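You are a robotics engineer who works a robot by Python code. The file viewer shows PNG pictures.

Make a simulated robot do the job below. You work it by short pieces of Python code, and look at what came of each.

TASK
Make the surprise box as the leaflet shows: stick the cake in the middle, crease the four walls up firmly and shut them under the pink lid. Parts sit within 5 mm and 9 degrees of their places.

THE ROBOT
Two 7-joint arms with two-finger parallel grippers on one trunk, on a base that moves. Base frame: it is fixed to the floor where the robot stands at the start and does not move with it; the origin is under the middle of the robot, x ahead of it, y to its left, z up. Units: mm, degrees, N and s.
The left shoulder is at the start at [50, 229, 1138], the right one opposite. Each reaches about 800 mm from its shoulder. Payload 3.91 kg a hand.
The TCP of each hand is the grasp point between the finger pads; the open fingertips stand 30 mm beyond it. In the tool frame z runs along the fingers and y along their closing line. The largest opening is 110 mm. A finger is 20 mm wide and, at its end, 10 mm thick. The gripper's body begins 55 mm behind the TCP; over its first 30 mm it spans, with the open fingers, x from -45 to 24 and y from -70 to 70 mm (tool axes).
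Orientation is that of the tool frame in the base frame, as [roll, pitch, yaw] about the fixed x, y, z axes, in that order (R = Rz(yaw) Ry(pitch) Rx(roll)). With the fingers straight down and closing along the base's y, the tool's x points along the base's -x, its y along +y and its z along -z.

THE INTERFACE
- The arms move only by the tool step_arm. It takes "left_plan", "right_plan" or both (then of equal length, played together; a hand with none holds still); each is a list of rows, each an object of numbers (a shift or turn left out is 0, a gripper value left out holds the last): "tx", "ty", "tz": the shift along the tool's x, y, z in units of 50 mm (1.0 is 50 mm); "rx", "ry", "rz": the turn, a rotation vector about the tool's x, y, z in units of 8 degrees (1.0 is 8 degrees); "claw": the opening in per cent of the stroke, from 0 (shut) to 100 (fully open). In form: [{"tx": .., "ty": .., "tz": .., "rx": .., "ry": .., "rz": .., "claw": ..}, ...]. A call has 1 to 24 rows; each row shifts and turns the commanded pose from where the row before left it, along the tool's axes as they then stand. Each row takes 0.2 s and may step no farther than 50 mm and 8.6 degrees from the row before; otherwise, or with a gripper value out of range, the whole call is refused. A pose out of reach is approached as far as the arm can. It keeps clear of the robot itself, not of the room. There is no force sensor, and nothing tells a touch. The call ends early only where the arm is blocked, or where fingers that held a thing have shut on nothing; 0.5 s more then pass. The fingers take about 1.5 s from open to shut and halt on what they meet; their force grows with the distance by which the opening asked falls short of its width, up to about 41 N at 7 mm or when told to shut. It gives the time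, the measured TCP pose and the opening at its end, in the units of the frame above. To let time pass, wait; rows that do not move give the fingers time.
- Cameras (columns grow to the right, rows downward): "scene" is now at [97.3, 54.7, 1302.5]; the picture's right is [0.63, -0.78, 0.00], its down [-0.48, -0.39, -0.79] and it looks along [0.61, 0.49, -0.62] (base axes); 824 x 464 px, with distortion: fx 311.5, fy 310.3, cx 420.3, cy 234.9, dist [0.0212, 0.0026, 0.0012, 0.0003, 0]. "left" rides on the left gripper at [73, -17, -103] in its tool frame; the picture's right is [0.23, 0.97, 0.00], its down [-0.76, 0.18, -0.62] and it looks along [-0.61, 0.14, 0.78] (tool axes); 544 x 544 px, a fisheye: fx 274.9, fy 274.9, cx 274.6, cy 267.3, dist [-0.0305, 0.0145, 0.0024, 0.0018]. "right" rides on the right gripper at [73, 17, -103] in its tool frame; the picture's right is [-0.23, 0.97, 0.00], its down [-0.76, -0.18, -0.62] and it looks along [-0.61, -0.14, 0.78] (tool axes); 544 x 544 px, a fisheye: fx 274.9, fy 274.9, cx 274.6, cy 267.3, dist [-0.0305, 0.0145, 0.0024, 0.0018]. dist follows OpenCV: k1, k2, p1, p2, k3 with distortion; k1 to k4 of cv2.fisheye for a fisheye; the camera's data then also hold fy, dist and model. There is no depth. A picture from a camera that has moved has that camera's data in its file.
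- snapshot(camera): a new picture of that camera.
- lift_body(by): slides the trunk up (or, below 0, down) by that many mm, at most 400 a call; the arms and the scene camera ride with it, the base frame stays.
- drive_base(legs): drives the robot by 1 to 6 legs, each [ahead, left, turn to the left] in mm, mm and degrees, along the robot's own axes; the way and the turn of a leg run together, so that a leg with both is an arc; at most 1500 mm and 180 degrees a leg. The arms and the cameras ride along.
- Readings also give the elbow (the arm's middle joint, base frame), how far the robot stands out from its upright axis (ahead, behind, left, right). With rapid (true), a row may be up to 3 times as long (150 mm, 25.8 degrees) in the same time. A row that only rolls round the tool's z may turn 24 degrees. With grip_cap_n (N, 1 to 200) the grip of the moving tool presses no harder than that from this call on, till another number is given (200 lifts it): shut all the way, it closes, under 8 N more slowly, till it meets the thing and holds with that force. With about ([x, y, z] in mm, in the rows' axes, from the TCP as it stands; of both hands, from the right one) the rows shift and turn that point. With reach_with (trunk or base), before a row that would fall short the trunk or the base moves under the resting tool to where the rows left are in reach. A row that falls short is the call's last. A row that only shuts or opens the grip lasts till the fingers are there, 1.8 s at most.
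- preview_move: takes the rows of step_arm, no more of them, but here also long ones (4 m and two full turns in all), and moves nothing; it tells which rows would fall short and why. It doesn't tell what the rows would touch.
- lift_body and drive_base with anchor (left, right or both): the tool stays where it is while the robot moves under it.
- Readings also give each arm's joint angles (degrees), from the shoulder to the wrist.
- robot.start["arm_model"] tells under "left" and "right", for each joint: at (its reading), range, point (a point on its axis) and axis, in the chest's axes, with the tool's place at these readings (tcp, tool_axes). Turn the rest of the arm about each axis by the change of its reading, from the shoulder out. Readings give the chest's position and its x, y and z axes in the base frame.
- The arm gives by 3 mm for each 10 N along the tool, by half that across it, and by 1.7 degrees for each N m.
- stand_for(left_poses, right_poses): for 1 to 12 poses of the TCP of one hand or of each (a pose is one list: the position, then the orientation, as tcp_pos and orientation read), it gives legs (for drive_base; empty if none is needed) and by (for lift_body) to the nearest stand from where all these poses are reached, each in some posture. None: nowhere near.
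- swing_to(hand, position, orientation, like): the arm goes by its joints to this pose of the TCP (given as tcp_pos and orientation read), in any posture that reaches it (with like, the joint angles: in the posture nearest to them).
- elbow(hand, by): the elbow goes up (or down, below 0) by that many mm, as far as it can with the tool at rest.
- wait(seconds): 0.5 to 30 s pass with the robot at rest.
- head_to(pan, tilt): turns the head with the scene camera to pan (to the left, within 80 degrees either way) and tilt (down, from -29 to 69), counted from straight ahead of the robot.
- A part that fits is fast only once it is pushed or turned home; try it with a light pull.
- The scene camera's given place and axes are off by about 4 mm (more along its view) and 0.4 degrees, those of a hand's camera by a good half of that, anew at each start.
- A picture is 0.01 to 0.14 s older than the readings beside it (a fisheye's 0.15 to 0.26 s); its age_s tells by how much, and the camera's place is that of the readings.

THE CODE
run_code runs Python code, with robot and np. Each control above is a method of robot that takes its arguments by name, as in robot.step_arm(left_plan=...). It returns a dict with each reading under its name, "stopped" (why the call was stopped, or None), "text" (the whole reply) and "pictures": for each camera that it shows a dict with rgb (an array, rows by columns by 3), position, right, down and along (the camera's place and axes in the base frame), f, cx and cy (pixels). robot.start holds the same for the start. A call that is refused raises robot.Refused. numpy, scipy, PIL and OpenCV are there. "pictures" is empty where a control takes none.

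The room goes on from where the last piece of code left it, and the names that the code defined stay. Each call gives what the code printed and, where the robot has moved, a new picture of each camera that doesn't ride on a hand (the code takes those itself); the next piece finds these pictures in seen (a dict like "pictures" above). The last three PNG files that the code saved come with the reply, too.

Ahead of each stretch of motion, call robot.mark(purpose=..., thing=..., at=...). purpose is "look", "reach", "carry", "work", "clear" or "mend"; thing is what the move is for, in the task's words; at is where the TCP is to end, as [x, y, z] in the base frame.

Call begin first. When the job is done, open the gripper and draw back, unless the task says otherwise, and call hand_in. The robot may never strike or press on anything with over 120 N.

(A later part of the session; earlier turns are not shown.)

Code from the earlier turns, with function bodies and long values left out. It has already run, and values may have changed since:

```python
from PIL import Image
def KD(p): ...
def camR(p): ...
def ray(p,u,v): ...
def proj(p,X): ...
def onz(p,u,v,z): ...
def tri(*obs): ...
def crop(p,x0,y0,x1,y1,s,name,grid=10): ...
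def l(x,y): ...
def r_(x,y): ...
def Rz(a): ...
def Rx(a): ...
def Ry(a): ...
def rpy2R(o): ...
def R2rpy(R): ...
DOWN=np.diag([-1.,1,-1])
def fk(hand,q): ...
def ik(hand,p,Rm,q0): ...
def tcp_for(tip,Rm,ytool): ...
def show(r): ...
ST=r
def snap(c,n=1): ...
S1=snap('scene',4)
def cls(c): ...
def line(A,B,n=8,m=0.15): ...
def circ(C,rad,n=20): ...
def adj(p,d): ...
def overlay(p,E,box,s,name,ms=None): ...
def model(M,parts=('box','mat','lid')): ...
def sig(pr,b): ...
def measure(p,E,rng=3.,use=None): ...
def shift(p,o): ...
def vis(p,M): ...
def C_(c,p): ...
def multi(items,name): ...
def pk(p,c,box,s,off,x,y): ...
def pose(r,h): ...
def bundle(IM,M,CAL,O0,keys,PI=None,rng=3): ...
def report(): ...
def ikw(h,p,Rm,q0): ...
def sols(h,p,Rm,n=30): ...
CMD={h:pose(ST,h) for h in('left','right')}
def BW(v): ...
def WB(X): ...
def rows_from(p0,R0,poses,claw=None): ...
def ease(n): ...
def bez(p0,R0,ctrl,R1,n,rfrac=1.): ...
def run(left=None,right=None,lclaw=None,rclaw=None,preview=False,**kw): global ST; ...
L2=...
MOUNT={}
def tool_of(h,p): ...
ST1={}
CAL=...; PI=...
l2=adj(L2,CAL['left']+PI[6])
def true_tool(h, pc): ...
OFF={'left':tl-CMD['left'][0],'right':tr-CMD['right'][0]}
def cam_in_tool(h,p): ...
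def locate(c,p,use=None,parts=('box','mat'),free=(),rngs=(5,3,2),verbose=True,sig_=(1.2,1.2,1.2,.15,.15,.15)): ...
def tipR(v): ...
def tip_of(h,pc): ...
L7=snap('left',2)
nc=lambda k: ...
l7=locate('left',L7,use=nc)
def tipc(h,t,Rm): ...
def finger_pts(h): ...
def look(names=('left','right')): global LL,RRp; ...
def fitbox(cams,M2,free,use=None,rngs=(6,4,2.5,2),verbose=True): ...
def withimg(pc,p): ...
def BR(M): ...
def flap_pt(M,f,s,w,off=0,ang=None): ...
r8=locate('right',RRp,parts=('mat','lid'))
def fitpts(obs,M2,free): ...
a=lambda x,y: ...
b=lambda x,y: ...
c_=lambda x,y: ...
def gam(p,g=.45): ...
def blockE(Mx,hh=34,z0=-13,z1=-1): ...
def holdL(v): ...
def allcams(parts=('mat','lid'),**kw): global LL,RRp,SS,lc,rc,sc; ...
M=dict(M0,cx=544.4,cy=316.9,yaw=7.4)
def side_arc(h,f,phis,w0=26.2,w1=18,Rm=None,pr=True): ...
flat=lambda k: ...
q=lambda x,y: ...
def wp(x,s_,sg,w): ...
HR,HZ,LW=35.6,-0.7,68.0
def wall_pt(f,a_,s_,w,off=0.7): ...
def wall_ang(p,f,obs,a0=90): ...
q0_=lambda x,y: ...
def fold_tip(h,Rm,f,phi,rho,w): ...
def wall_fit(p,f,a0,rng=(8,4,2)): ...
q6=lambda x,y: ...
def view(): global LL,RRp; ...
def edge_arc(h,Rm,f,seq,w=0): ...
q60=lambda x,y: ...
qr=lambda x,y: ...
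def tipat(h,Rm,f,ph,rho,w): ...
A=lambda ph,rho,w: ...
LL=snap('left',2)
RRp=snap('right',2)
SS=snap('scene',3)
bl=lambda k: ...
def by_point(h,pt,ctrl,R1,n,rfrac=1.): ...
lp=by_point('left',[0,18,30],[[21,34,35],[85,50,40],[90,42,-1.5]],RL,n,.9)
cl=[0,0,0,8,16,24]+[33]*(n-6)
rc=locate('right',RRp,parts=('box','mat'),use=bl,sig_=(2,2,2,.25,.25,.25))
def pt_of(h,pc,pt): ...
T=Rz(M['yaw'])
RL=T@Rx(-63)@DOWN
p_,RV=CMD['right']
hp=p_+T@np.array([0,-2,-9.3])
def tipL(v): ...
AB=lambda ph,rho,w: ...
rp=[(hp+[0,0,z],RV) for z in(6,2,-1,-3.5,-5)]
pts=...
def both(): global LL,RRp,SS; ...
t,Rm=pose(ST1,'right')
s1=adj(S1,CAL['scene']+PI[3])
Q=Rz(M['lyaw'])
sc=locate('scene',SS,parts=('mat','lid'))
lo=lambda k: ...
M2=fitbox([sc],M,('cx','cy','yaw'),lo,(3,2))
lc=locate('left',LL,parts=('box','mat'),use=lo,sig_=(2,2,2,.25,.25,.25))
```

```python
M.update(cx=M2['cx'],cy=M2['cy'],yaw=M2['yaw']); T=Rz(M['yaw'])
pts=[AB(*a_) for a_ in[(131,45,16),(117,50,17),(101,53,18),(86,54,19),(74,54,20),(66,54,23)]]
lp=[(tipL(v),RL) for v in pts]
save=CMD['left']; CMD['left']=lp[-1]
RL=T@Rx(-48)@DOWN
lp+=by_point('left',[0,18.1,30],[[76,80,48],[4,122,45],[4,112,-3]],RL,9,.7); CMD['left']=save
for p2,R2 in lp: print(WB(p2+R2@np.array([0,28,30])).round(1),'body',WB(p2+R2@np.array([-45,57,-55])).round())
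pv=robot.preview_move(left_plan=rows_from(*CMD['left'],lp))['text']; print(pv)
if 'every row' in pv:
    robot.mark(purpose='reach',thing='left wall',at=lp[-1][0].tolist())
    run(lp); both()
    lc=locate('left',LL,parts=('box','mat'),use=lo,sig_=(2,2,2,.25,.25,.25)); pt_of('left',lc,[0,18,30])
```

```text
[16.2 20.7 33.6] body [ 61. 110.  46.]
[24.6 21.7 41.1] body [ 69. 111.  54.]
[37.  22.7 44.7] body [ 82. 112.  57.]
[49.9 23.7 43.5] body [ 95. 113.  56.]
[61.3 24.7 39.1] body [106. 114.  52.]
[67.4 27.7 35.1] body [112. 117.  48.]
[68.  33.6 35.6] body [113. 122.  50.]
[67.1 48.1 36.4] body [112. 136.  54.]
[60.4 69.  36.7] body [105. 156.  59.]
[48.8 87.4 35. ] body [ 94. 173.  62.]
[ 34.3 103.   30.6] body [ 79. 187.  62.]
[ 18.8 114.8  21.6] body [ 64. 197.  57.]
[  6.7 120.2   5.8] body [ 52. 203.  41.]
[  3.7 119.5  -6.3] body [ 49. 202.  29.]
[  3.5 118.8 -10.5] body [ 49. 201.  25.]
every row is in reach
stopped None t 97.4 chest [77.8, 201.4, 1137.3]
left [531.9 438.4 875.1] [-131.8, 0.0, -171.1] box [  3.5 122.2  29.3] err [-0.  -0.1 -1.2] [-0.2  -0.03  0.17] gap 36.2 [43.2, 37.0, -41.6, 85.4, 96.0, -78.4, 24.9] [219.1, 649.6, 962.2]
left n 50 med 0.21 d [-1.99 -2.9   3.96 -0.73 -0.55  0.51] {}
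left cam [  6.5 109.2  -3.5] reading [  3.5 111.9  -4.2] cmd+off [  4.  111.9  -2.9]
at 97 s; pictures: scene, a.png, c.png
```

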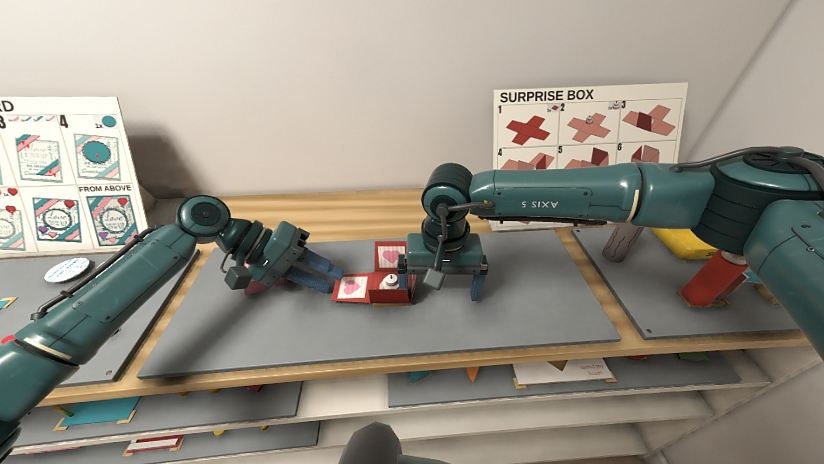

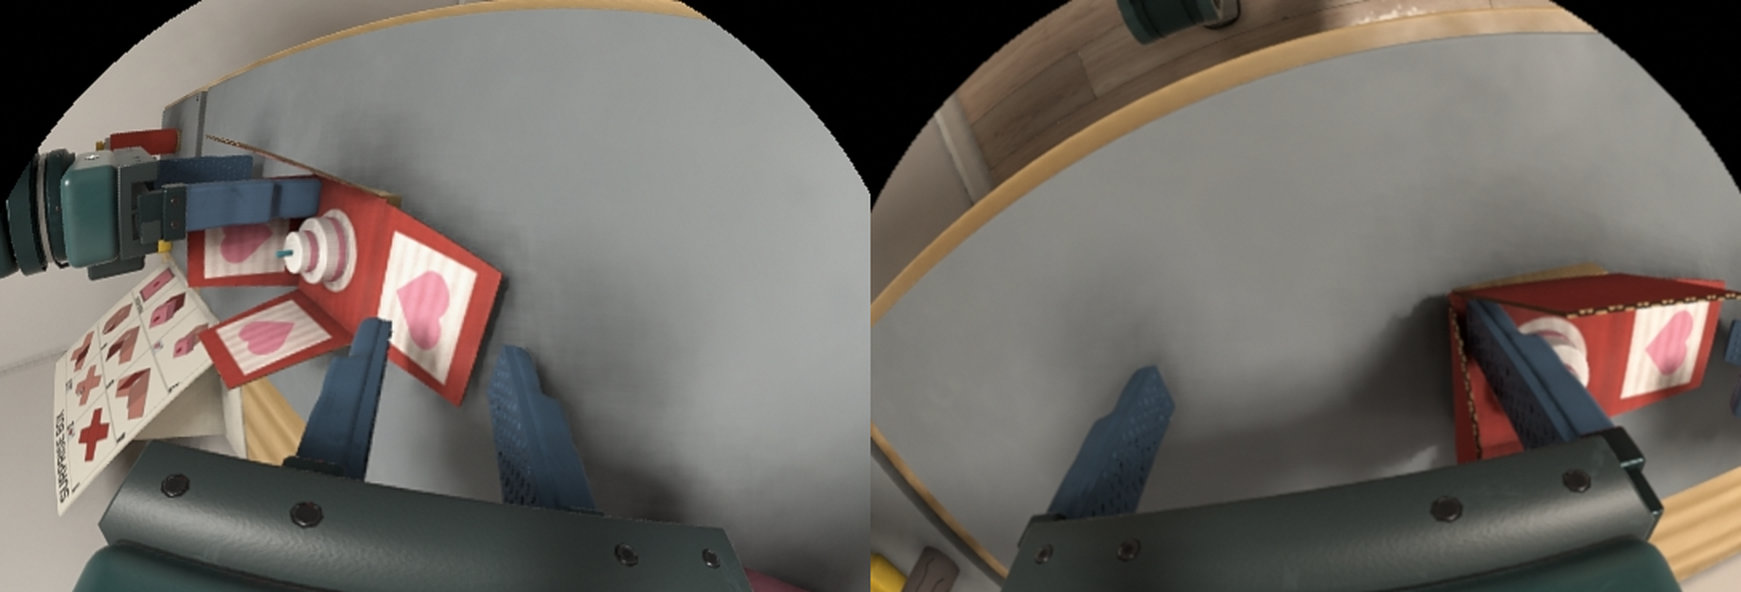

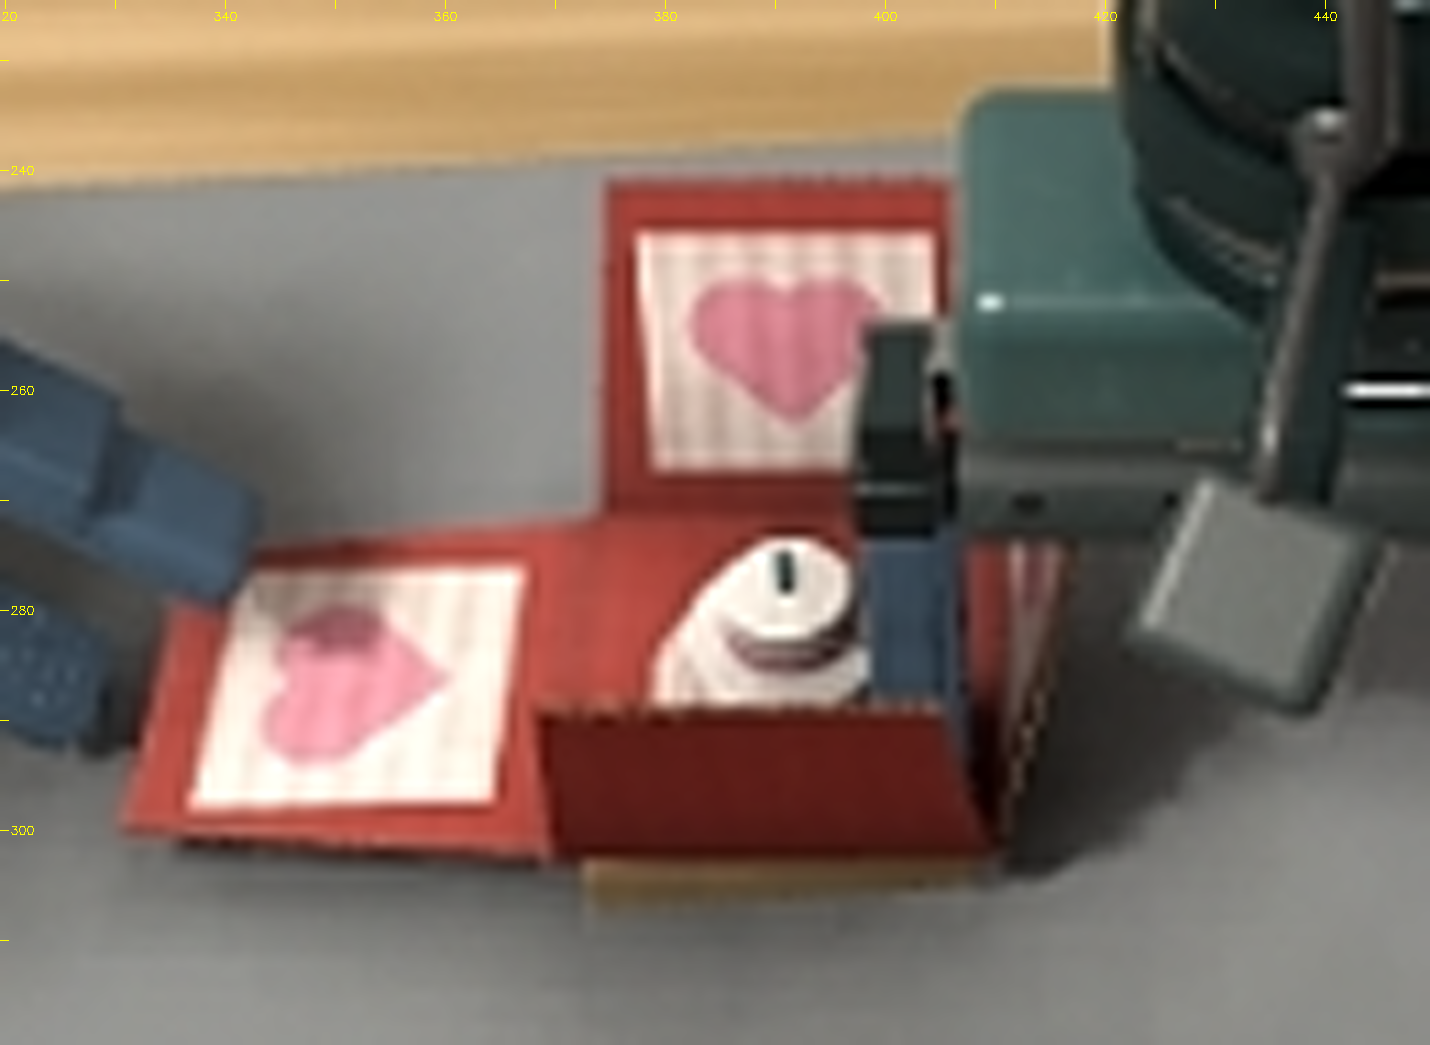

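```python
OFF['left']=OFF['left']+T@np.array([0.5,-1.2,-.7])
AL=lambda ph,rho,w=-4:tipat('left',RL,'left',ph,rho,w)
pts=[[4,106.5,-5.6],[4,102,-5.6],[4,99.3,-5.4]]+[AL(*a_) for a_ in[(7,63.4),(18,63.1),(31,62.6),(45,61.5),(60,59.5),(75,57.5),(90,56),(104,53),(117,48),(127,43),(133,40),(135,39)]]
print(np.round(pts,1))
robot.mark(purpose='work',thing='left wall',at=tipL(pts[-1]).tolist())
run([(tipL(v),RL) for v in pts]); both()
sc=withimg(sc,SS)
for a_ in(128,132,136): print(a_,[((proj(sc,wall_pt('left',a_,LW,sg*M['tw'],0))[0]-[320,225]+.5)*11).round() for sg in(-1,1)])
```

```text
[[  4.  106.5  -5.6]
 [  4.  102.   -5.6]
 [  4.   99.3  -5.4]
 [  4.   99.    3.2]
 [  4.   96.5  16.1]
 [  4.   90.2  30. ]
 [  4.   79.6  42.3]
 [  4.   66.   50.5]
 [  4.   51.2  54.7]
 [  4.   36.3  55.3]
 [  4.   23.5  50.9]
 [  4.   14.4  42.4]
 [  4.   10.3  34.1]
 [  4.    9.   29.2]
 [  4.    8.9  27.7]]
stopped None t 100.6 chest [77.8, 201.3, 1137.3]
left [546.5 336.2 907.3] [-131.8, 0.0, -171.1] box [ 2.4 19.  61.5] err [-0.4 -1.5 -0.4] [-0.2  -0.03  0.17] gap 36.2 [48.2, 26.5, -46.6, 89.7, 88.2, -75.3, 39.7] [264.5, 607.6, 956.8]
128 [array([816., 328.]), array([798., 603.])]
132 [array([839., 340.]), array([824., 616.])]
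136 [array([861., 354.]), array([848., 630.])]
at 101 s; pictures: scene, a.png, c.png
```

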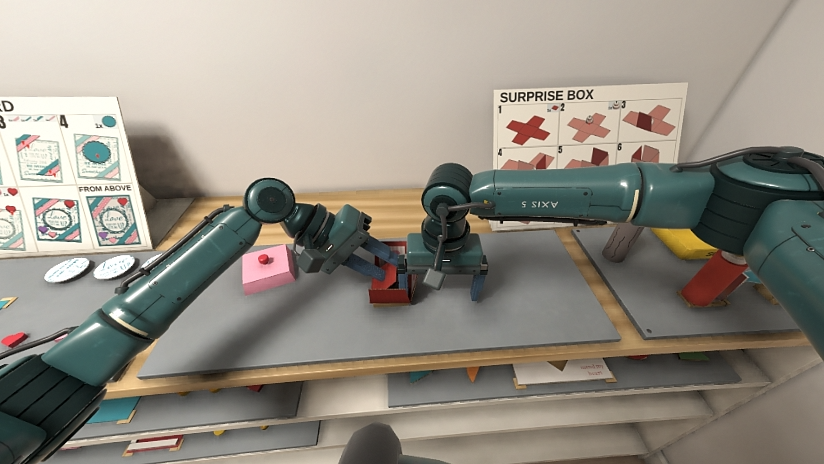

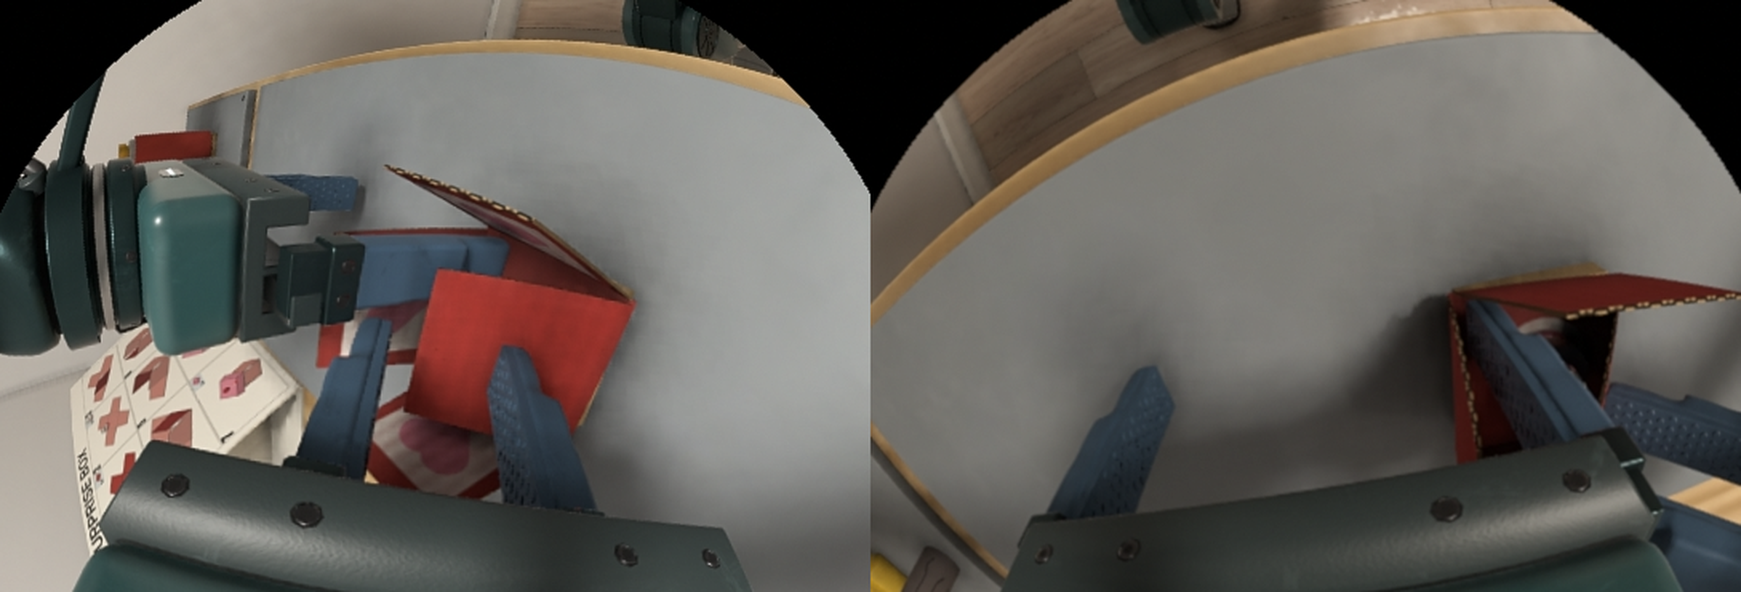

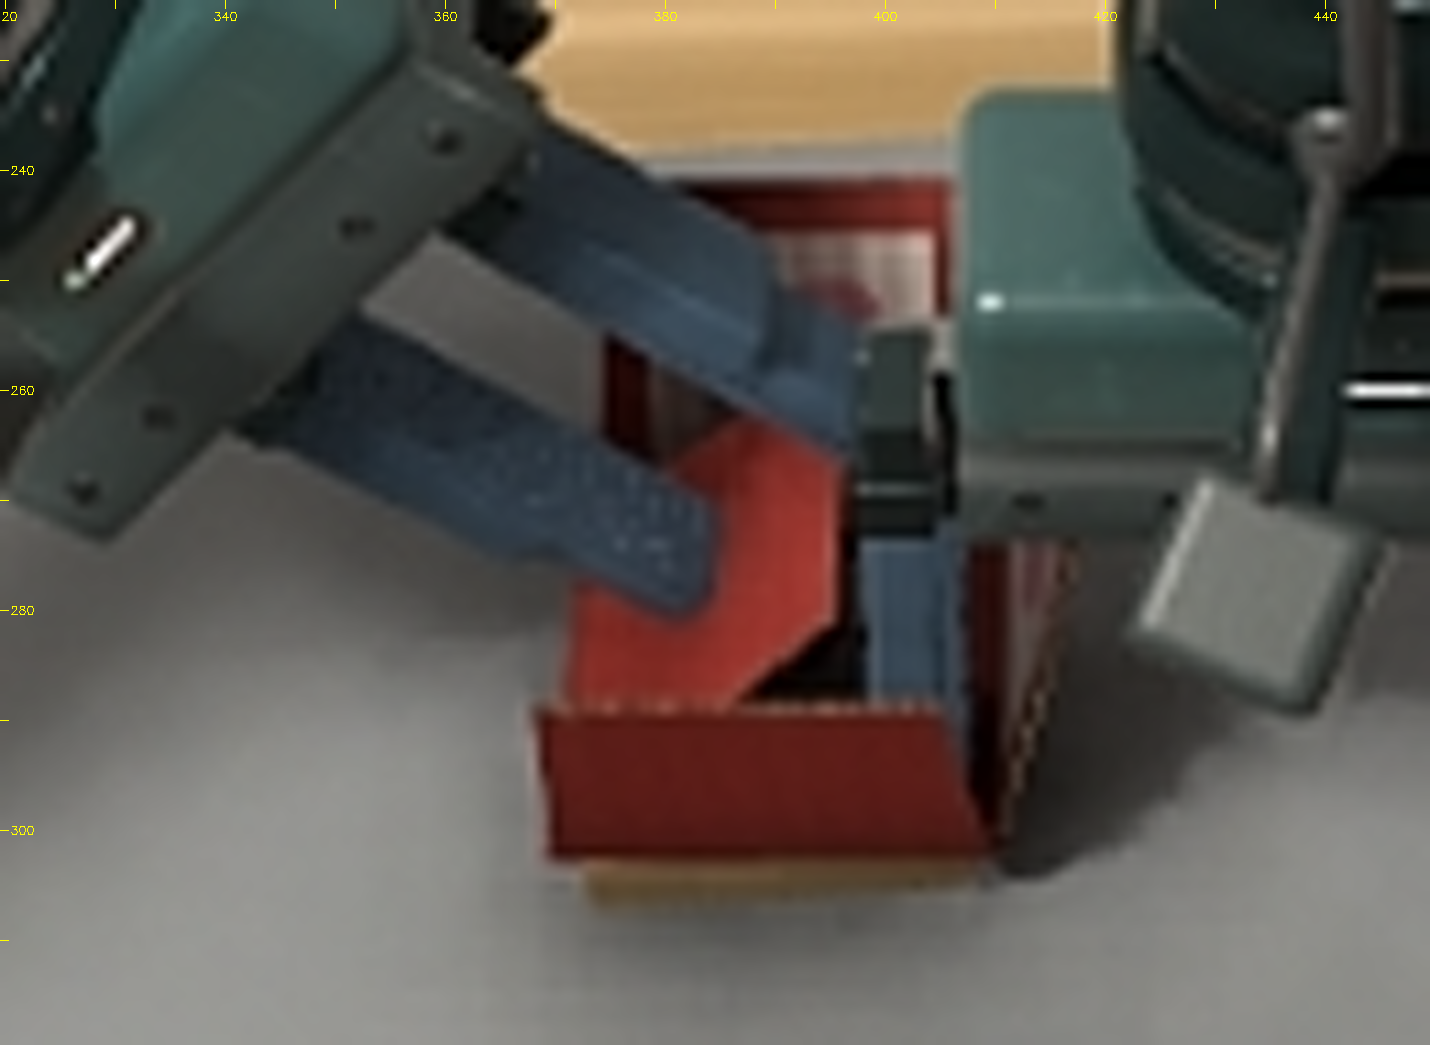

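```python
run([(tipL(AL(137,39)),RL)]); robot.wait(seconds=20)
multi([(L2,(455,170,505,220),10),(L7,(475,266,525,316),10),(S1,(250,246,278,274),18)],'a.png')
multi([(R2,(370,170,400,200),16),(r8,(362,222,392,252),16)],'b.png')
```

```text
stopped None t 101.0 chest [77.8, 201.3, 1137.3]
left [544.7 336.8 907.7] [-131.8, 0.0, -171.1] box [ 0.7 19.9 61.9] err [-2.3 -0.2  0.7] [-0.2  -0.03  0.17] gap 36.2 [48.1, 26.5, -46.6, 89.7, 88.1, -75.2, 39.7] [264.5, 607.6, 956.8]
Traceback (most recent call last):
  File "code58", line 4, in <module>
    multi([(R2,(370,170,400,200),16),(r8,(362,222,392,252),16)],'b.png')
    ~~~~~^^^^^^^^^^^^^^^^^^^^^^^^^^^^^^^^^^^^^^^^^^^^^^^^^^^^^^^^^^^^^^^
  File "code10", line 6, in multi
    crop(p,*box,s,'tmp.jpg',5); ims.append(np.array(Image.open('tmp.jpg')))
    ~~~~^^^^^^^^^^^^^^^^^^^^^^
  File "code2", line 30, in crop
    im=cv2.resize(p['rgb'][y0:y1,x0:x1],None,fx=s,fy=s,interpolation=cv2.INTER_CUBIC).copy()
                  ~^^^^^^^
IndexError: only integers, slices (`:`), ellipsis (`...`), numpy.newaxis (`None`) and integer or boolean arrays are valid indices
at 121 s; pictures: scene, a.png
```

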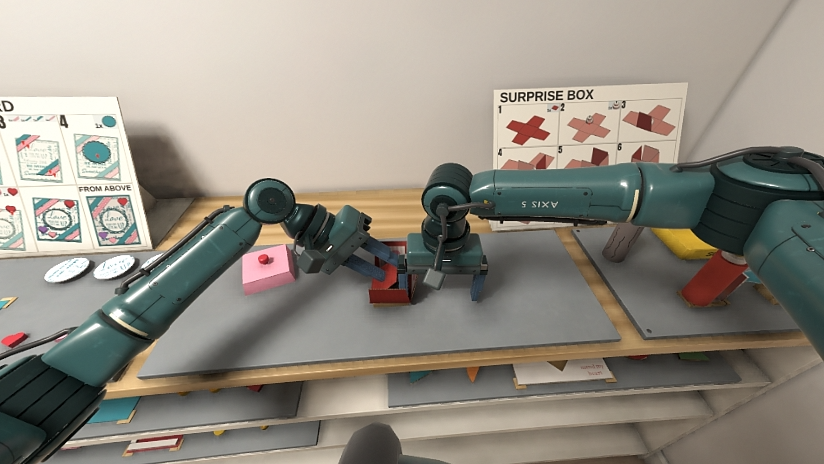

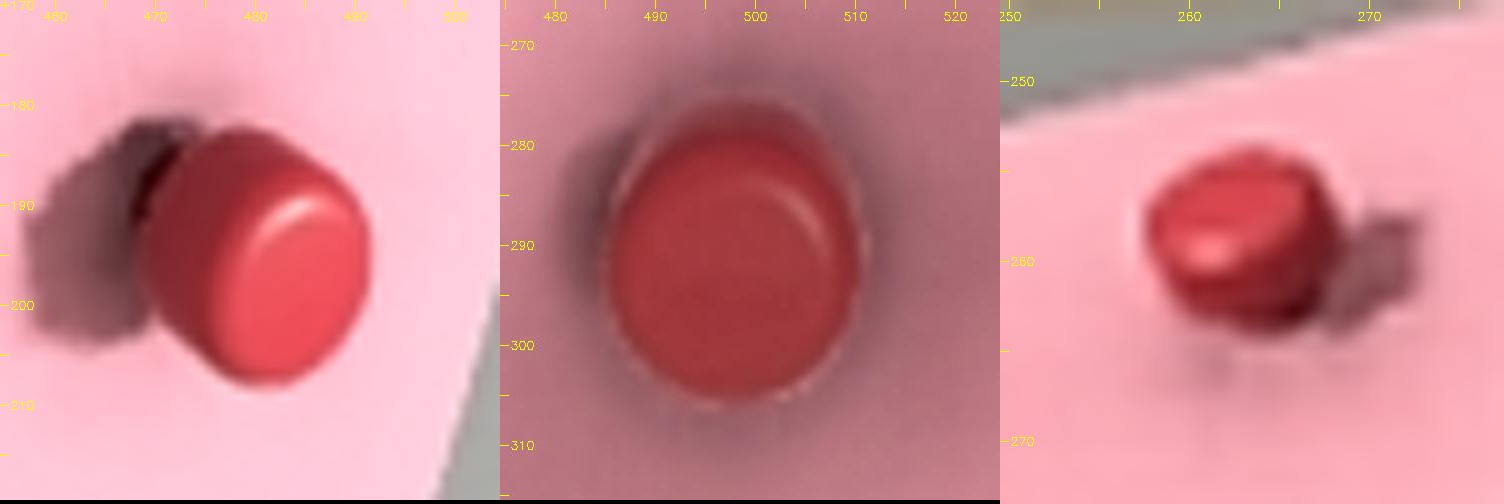

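```python
top=M['mz']+M['lh']
print('knob top',tri((l2,483.5,197),(l7,497.8,293),(s1,261.8,257.2)),'mid',tri((l2,480,195),(l7,497.9,291.8),(s1,263,258.9)),top,M['lx'],M['ly'])
print(np.linalg.norm(onz(l7,485.4,292,top+13)-onz(l7,510.5,291,top+13)))
def boxpts(x,y,z,st=5):
    g=np.stack(np.meshgrid(*[np.linspace(a_,b_,max(2,int(abs(b_-a_)/st)+1)) for a_,b_ in(x,y,z)],indexing='ij'),-1)
    m=np.zeros(g.shape[:3],bool); m[[0,-1]]=1; m[:,[0,-1]]=1; m[:,:,[0,-1]]=1; return g[m]
def hand_cloud(h,g):
    P_=[]
    for sg in(1,-1):
        P_+=[boxpts((-10,10),(sg*g/2,sg*(g/2+10)),(9,30),3),boxpts((-10,10),(sg*g/2,sg*(g/2+14)),(-45,9),3),boxpts((-13,13),(sg*g/2,sg*(g/2+15)),(-75,-45))]
    P_+=[boxpts((-28,25),(-58,58),(-120,-55)),boxpts((-45,-28),(-25,25),(-110,-55)),boxpts((-38,38),(-38,38),(-230,-120),8)]
    P_.append(boxpts((-20,20),(-20,20),(-38,3))@MOUNT[h][1].T+MOUNT[h][0]); return np.concatenate(P_)
from scipy.spatial import cKDTree
def walls_cloud(an):
    return np.array([wall_pt(f,a_,s_,w*(M['h']+(M['tw']-M['h'])*s_/LW),0) for f,a_ in an.items() for s_ in np.linspace(0,LW,24) for w in np.linspace(-1,1,24)])
def check(h,ps,g,tree,other=None):
    C=hand_cloud(h,g); out=[]
    for i,(p,Rm) in enumerate(ps):
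        X=C@Rm.T+p+OFF[h]; o=[round(tree.query(X)[0].min()),round(X[:,2].min()-832.5)]
        if other: 
            h2,ps2,g2=other; p2,R2_=ps2[min(i,len(ps2)-1)]; o.append(round(cKDTree(hand_cloud(h2,g2)@R2_.T+p2).query(X)[0].min()))
        out.append(tuple(o))
    print(h,out)
tree=cKDTree(walls_cloud(dict(front=71.4,back=73,right=80,left=80)))
RLid=Rz(M['lyaw'])@DOWN; KN=np.array([M['lx'],M['ly'],top])
lp=[(tipL(AL(*a_)),RL) for a_ in[(131,41),(118,46),(101,51),(85,55),(72,58)]]
save=dict(CMD); CMD['left']=lp[-1]
kb=WB(KN); lp+=by_point('left',[0,0,30],[[10,130,85],kb+[0,-10,70],kb+[0,0,30]],RLid,12,.9)
EL=21; ce,se=np.cos(np.radians(EL)),np.sin(np.radians(EL))
RG=T@np.array([[0,se,ce],[1,0,0],[0,ce,-se]]).T
p_,RV=CMD['right']; rp=[(p_+[0,0,z],RV) for z in(0,0,0,0,4,12,30,55,80)]
CMD['right']=rp[-1]
rp+=by_point('right',[0,0,30],[[-22,-95,125],[0,-170,80],[0,-110,12],[0,-58,8]],RG,21,.85)
CMD.update(save)
check('left',lp,36,tree,('right',rp,110)); check('right',rp,110,tree)
ext=[(BW([0,6,5.5])-RG@[0,0,30]-OFF['right'],RG)]; check('right',ext,110,tree)
rows=rows_from(*CMD['right'],rp); print(max(np.linalg.norm([x['rx'],x['ry'],x['rz']]) for x in rows))
print(robot.preview_move(right_plan=rows_from(*CMD['right'],rp[7:]+ext))['text']); run(lp,None,preview=True)
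qq=np.array(ST['right_joint angles'])
for p,Rm in (rp+ext)[8::2]: qq,e=ikw('right',p,Rm,qq); print(qq.round(),round(e,1),fk('right',qq)[2][3].round())
```

```text
knob top (array([561.5, 562.6, 873.5]), [0.3, 1.0, 1.1]) mid (array([562.1, 562.9, 868.7]), [0.3, 1.0, 0.7]) 858.7205525938248 561.9441864961684 563.0177408172575
17.390563524292283
left [(1, 37, 5), (1, 46, 5), (0, 55, 13), (1, 60, 27), (9, 60, 40), (14, 62, 44), (17, 65, 56), (25, 69, 74), (40, 74, 97), (58, 78, 121), (78, 81, 144), (100, 82, 162), (121, 82, 183), (143, 77, 196), (145, 69, 217), (146, 60, 235), (146, 56, 249)]
right [(2, 9), (2, 9), (2, 9), (2, 9), (2, 13), (4, 21), (10, 39), (14, 64), (19, 89), (20, 90), (21, 91), (24, 93), (29, 96), (34, 97), (37, 93), (37, 84), (37, 73), (36, 61), (35, 50), (37, 40), (41, 32), (44, 26), (45, 21), (45, 19), (43, 15), (37, 13), (32, 11), (28, 10), (26, 10), (25, 10)]
right [(8, 7)]
1.0484285531022373
every row is in reach
left_plan 0.4492877891250474 0.8278881916484393
every row is in reach
[  94.   27.  -94.   98.  -87.   87. -105.] 0.0 [ 335. -352.   16.]
[  93.   28.  -93.   98.  -85.   87. -104.] 0.0 [ 333. -357.   15.]
[  92.   31.  -90.   96.  -80.   87. -102.] 0.0 [ 326. -371.   11.]
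[  89.   37.  -87.   93.  -73.   84. -100.] 0.0 [ 311. -398.   -2.]
[ 84.  42. -85.  90. -67.  79. -99.] 0.0 [ 293. -421.  -24.]
[ 77.  45. -83.  87. -60.  73. -96.] 0.0 [ 277. -436.  -50.]
[ 70.  48. -81.  87. -53.  64. -93.] 0.0 [ 261. -444.  -75.]
[ 62.  49. -79.  88. -45.  54. -90.] 0.0 [ 244. -450.  -99.]
[ 55.  49. -77.  90. -39.  44. -88.] 0.0 [ 230. -451. -121.]
[ 55.  47. -77.  89. -40.  42. -88.] 0.0 [ 236. -444. -125.]
[ 55.  46. -78.  89. -40.  42. -87.] 0.0 [ 239. -440. -127.]
[ 58.  38. -82.  88. -44.  35. -82.] 0.0 [ 269. -404. -134.]
at 121 s; pictures: scene
```

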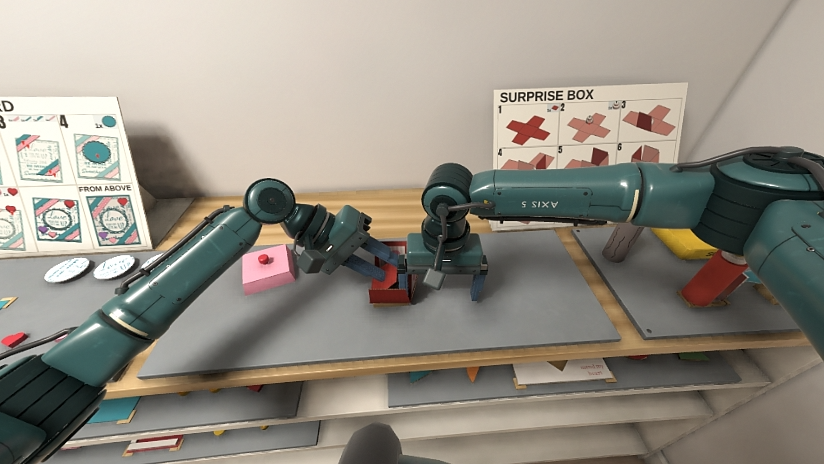

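```python
robot.mark(purpose='clear',thing='left wall',at=lp[4][0].tolist())
run(lp[:5])
lp=by_point('left',[0,0,30],[[10,130,85],kb+[0,-10,70],kb+[0,0,30]],RLid,16,.9); lp+=lp[-1:]*8
save=dict(CMD); p_,RV=CMD['right']; rp=[(p_+[0,0,z],RV) for z in(6,22,50,78)]
CMD['right']=rp[-1]; rp+=by_point('right',[0,0,30],[[-22,-95,125],[0,-170,80],[0,-110,12],[0,-58,8]],RG,20,.92); CMD.update(save)
check('right',rp,110,tree,('left',lp,36))
robot.mark(purpose='reach',thing='pink lid',at=(KN+[0,0,32]).tolist())
run(lp,rp,36,None); both()
```

```text
stopped None t 122.6 chest [77.9, 201.3, 1137.3]
left [540.3 382.2 934.3] [-131.8, 0.0, -171.1] box [ 3.2 65.4 88.5] err [ 0.3 -0.3  0.1] [-0.2  -0.03  0.17] gap 36.2 [49.2, 31.7, -42.7, 91.0, 92.9, -79.7, 38.0] [254.6, 634.0, 971.2]
right [(3, 15, 43), (7, 31, 49), (13, 59, 60), (19, 87, 74), (19, 88, 92), (20, 90, 110), (23, 92, 132), (28, 95, 156), (33, 96, 177), (36, 91, 199), (36, 81, 221), (35, 69, 238), (32, 56, 250), (31, 45, 259), (34, 35, 263), (37, 27, 266), (39, 21, 268), (39, 17, 269), (38, 14, 270), (36, 14, 270), (33, 11, 266), (29, 10, 262), (26, 10, 260), (25, 10, 259)]
stopped None t 127.9 chest [78.9, 203.0, 1135.9]
left [562.  563.3 918.4] [180.0, 0.1, -149.6] box [ 52.2 241.1  72.6] err [ 1.2 -0.9 -0.9] [ 0.05 -0.09 -0.14] gap 39.3 [69.0, 36.2, -59.9, 77.5, 69.3, -102.4, 52.3] [282.7, 655.4, 1052.7]
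right [558.7 232.9 863.8] [-179.9, -68.9, 98.6] box [ -1.2 -85.   18. ] err [-1.2  1.5 -0.5] [-0.1   0.02 -0.04] gap 109.8 [54.8, 46.2, -76.9, 89.6, -41.7, 41.6, -85.5] [410.4, -174.1, 1010.8]
at 128 s; pictures: scene, a.png, c.png
```

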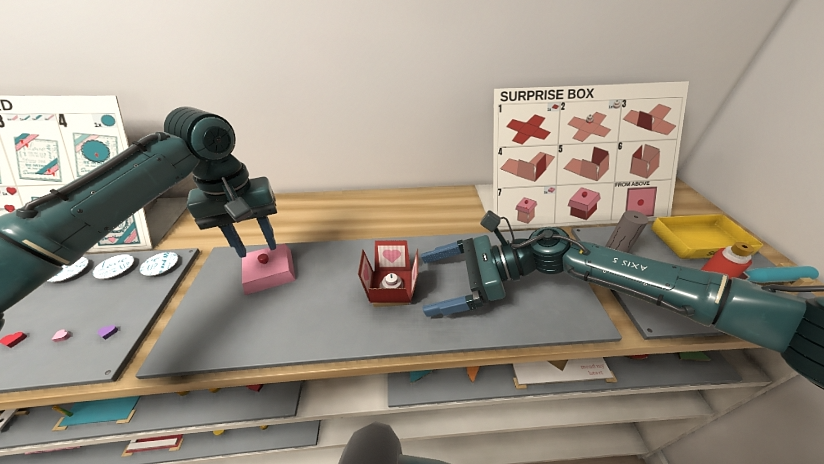

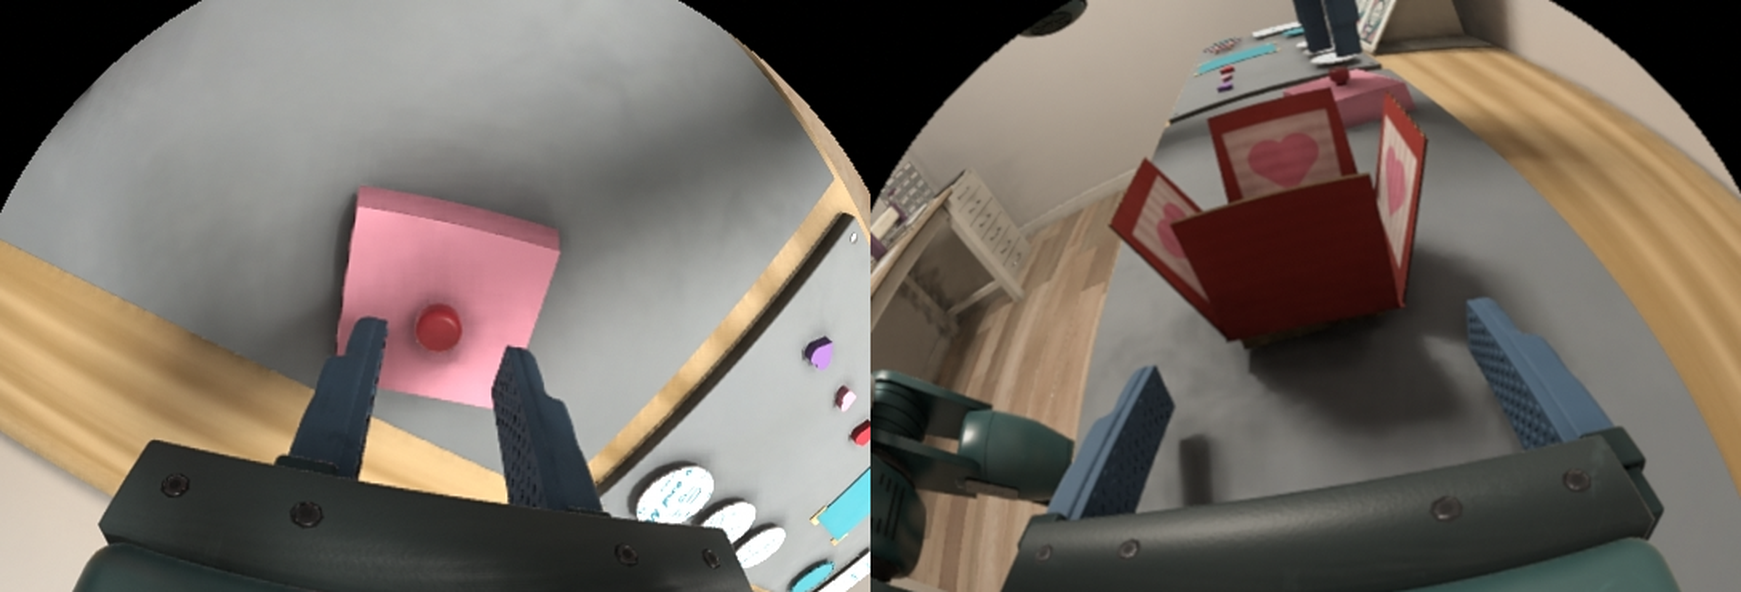

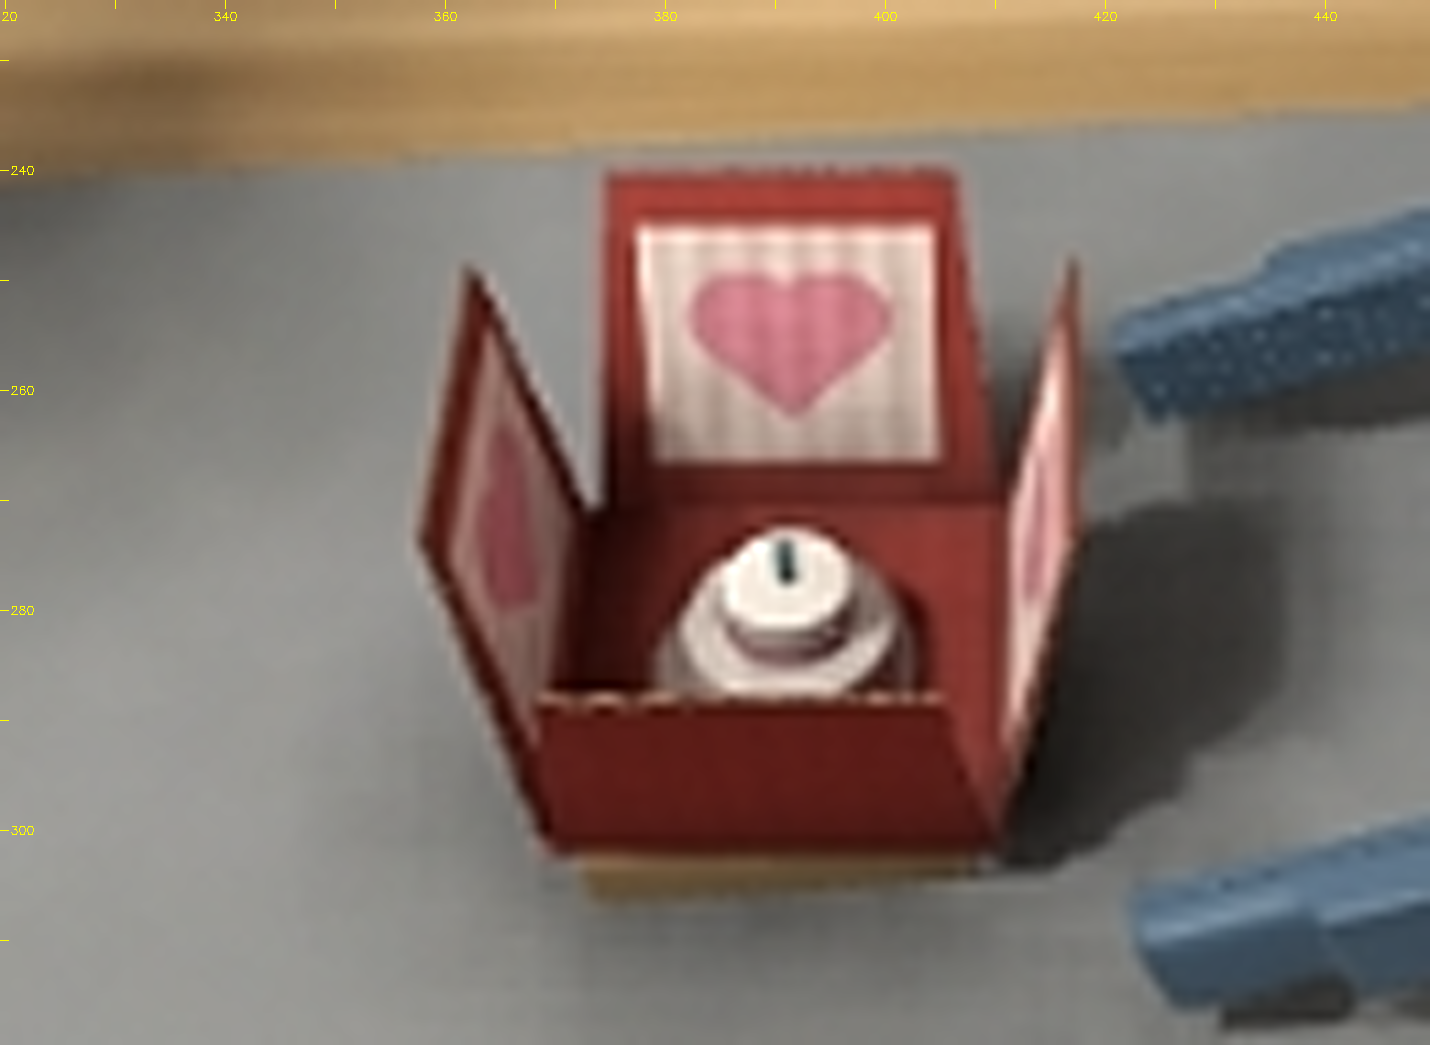

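```python
sc=locate('scene',SS,parts=('mat','lid')); lc=locate('left',LL,parts=('mat','lid'),sig_=(2,2,2,.2,.2,.2))
tl,Rl=true_tool('left',lc); print('left tool - knob',(tl-KN).round(1),'off',(tl-CMD['left'][0]).round(1))
ct=cam_in_tool('left',LL); zt=tl[2]-top-15; print('knob top in tool',onz(ct,274.2,206,zt))
crop(gam(RRp,.7),140,40,370,230,7,'a.png'); overlay(lc,model(M,('lid',)),(195,105,365,270),7,'b.png',lc['ms'])
```

```text
scene n 75 med 0.07 d [-0.12 -0.87 -0.07 -0.02  0.   -0.01] {}
left n 42 med 0.06 d [ 0.12  0.65  0.71 -0.13  0.01 -0.04] {}
left tool - knob [ 0.2  2.  61.2] off [1.4 0.8 0.6]
knob top in tool [ 2.68659421 -1.53949467 46.22429639]
at 128 s; pictures: a.png, b.png
```

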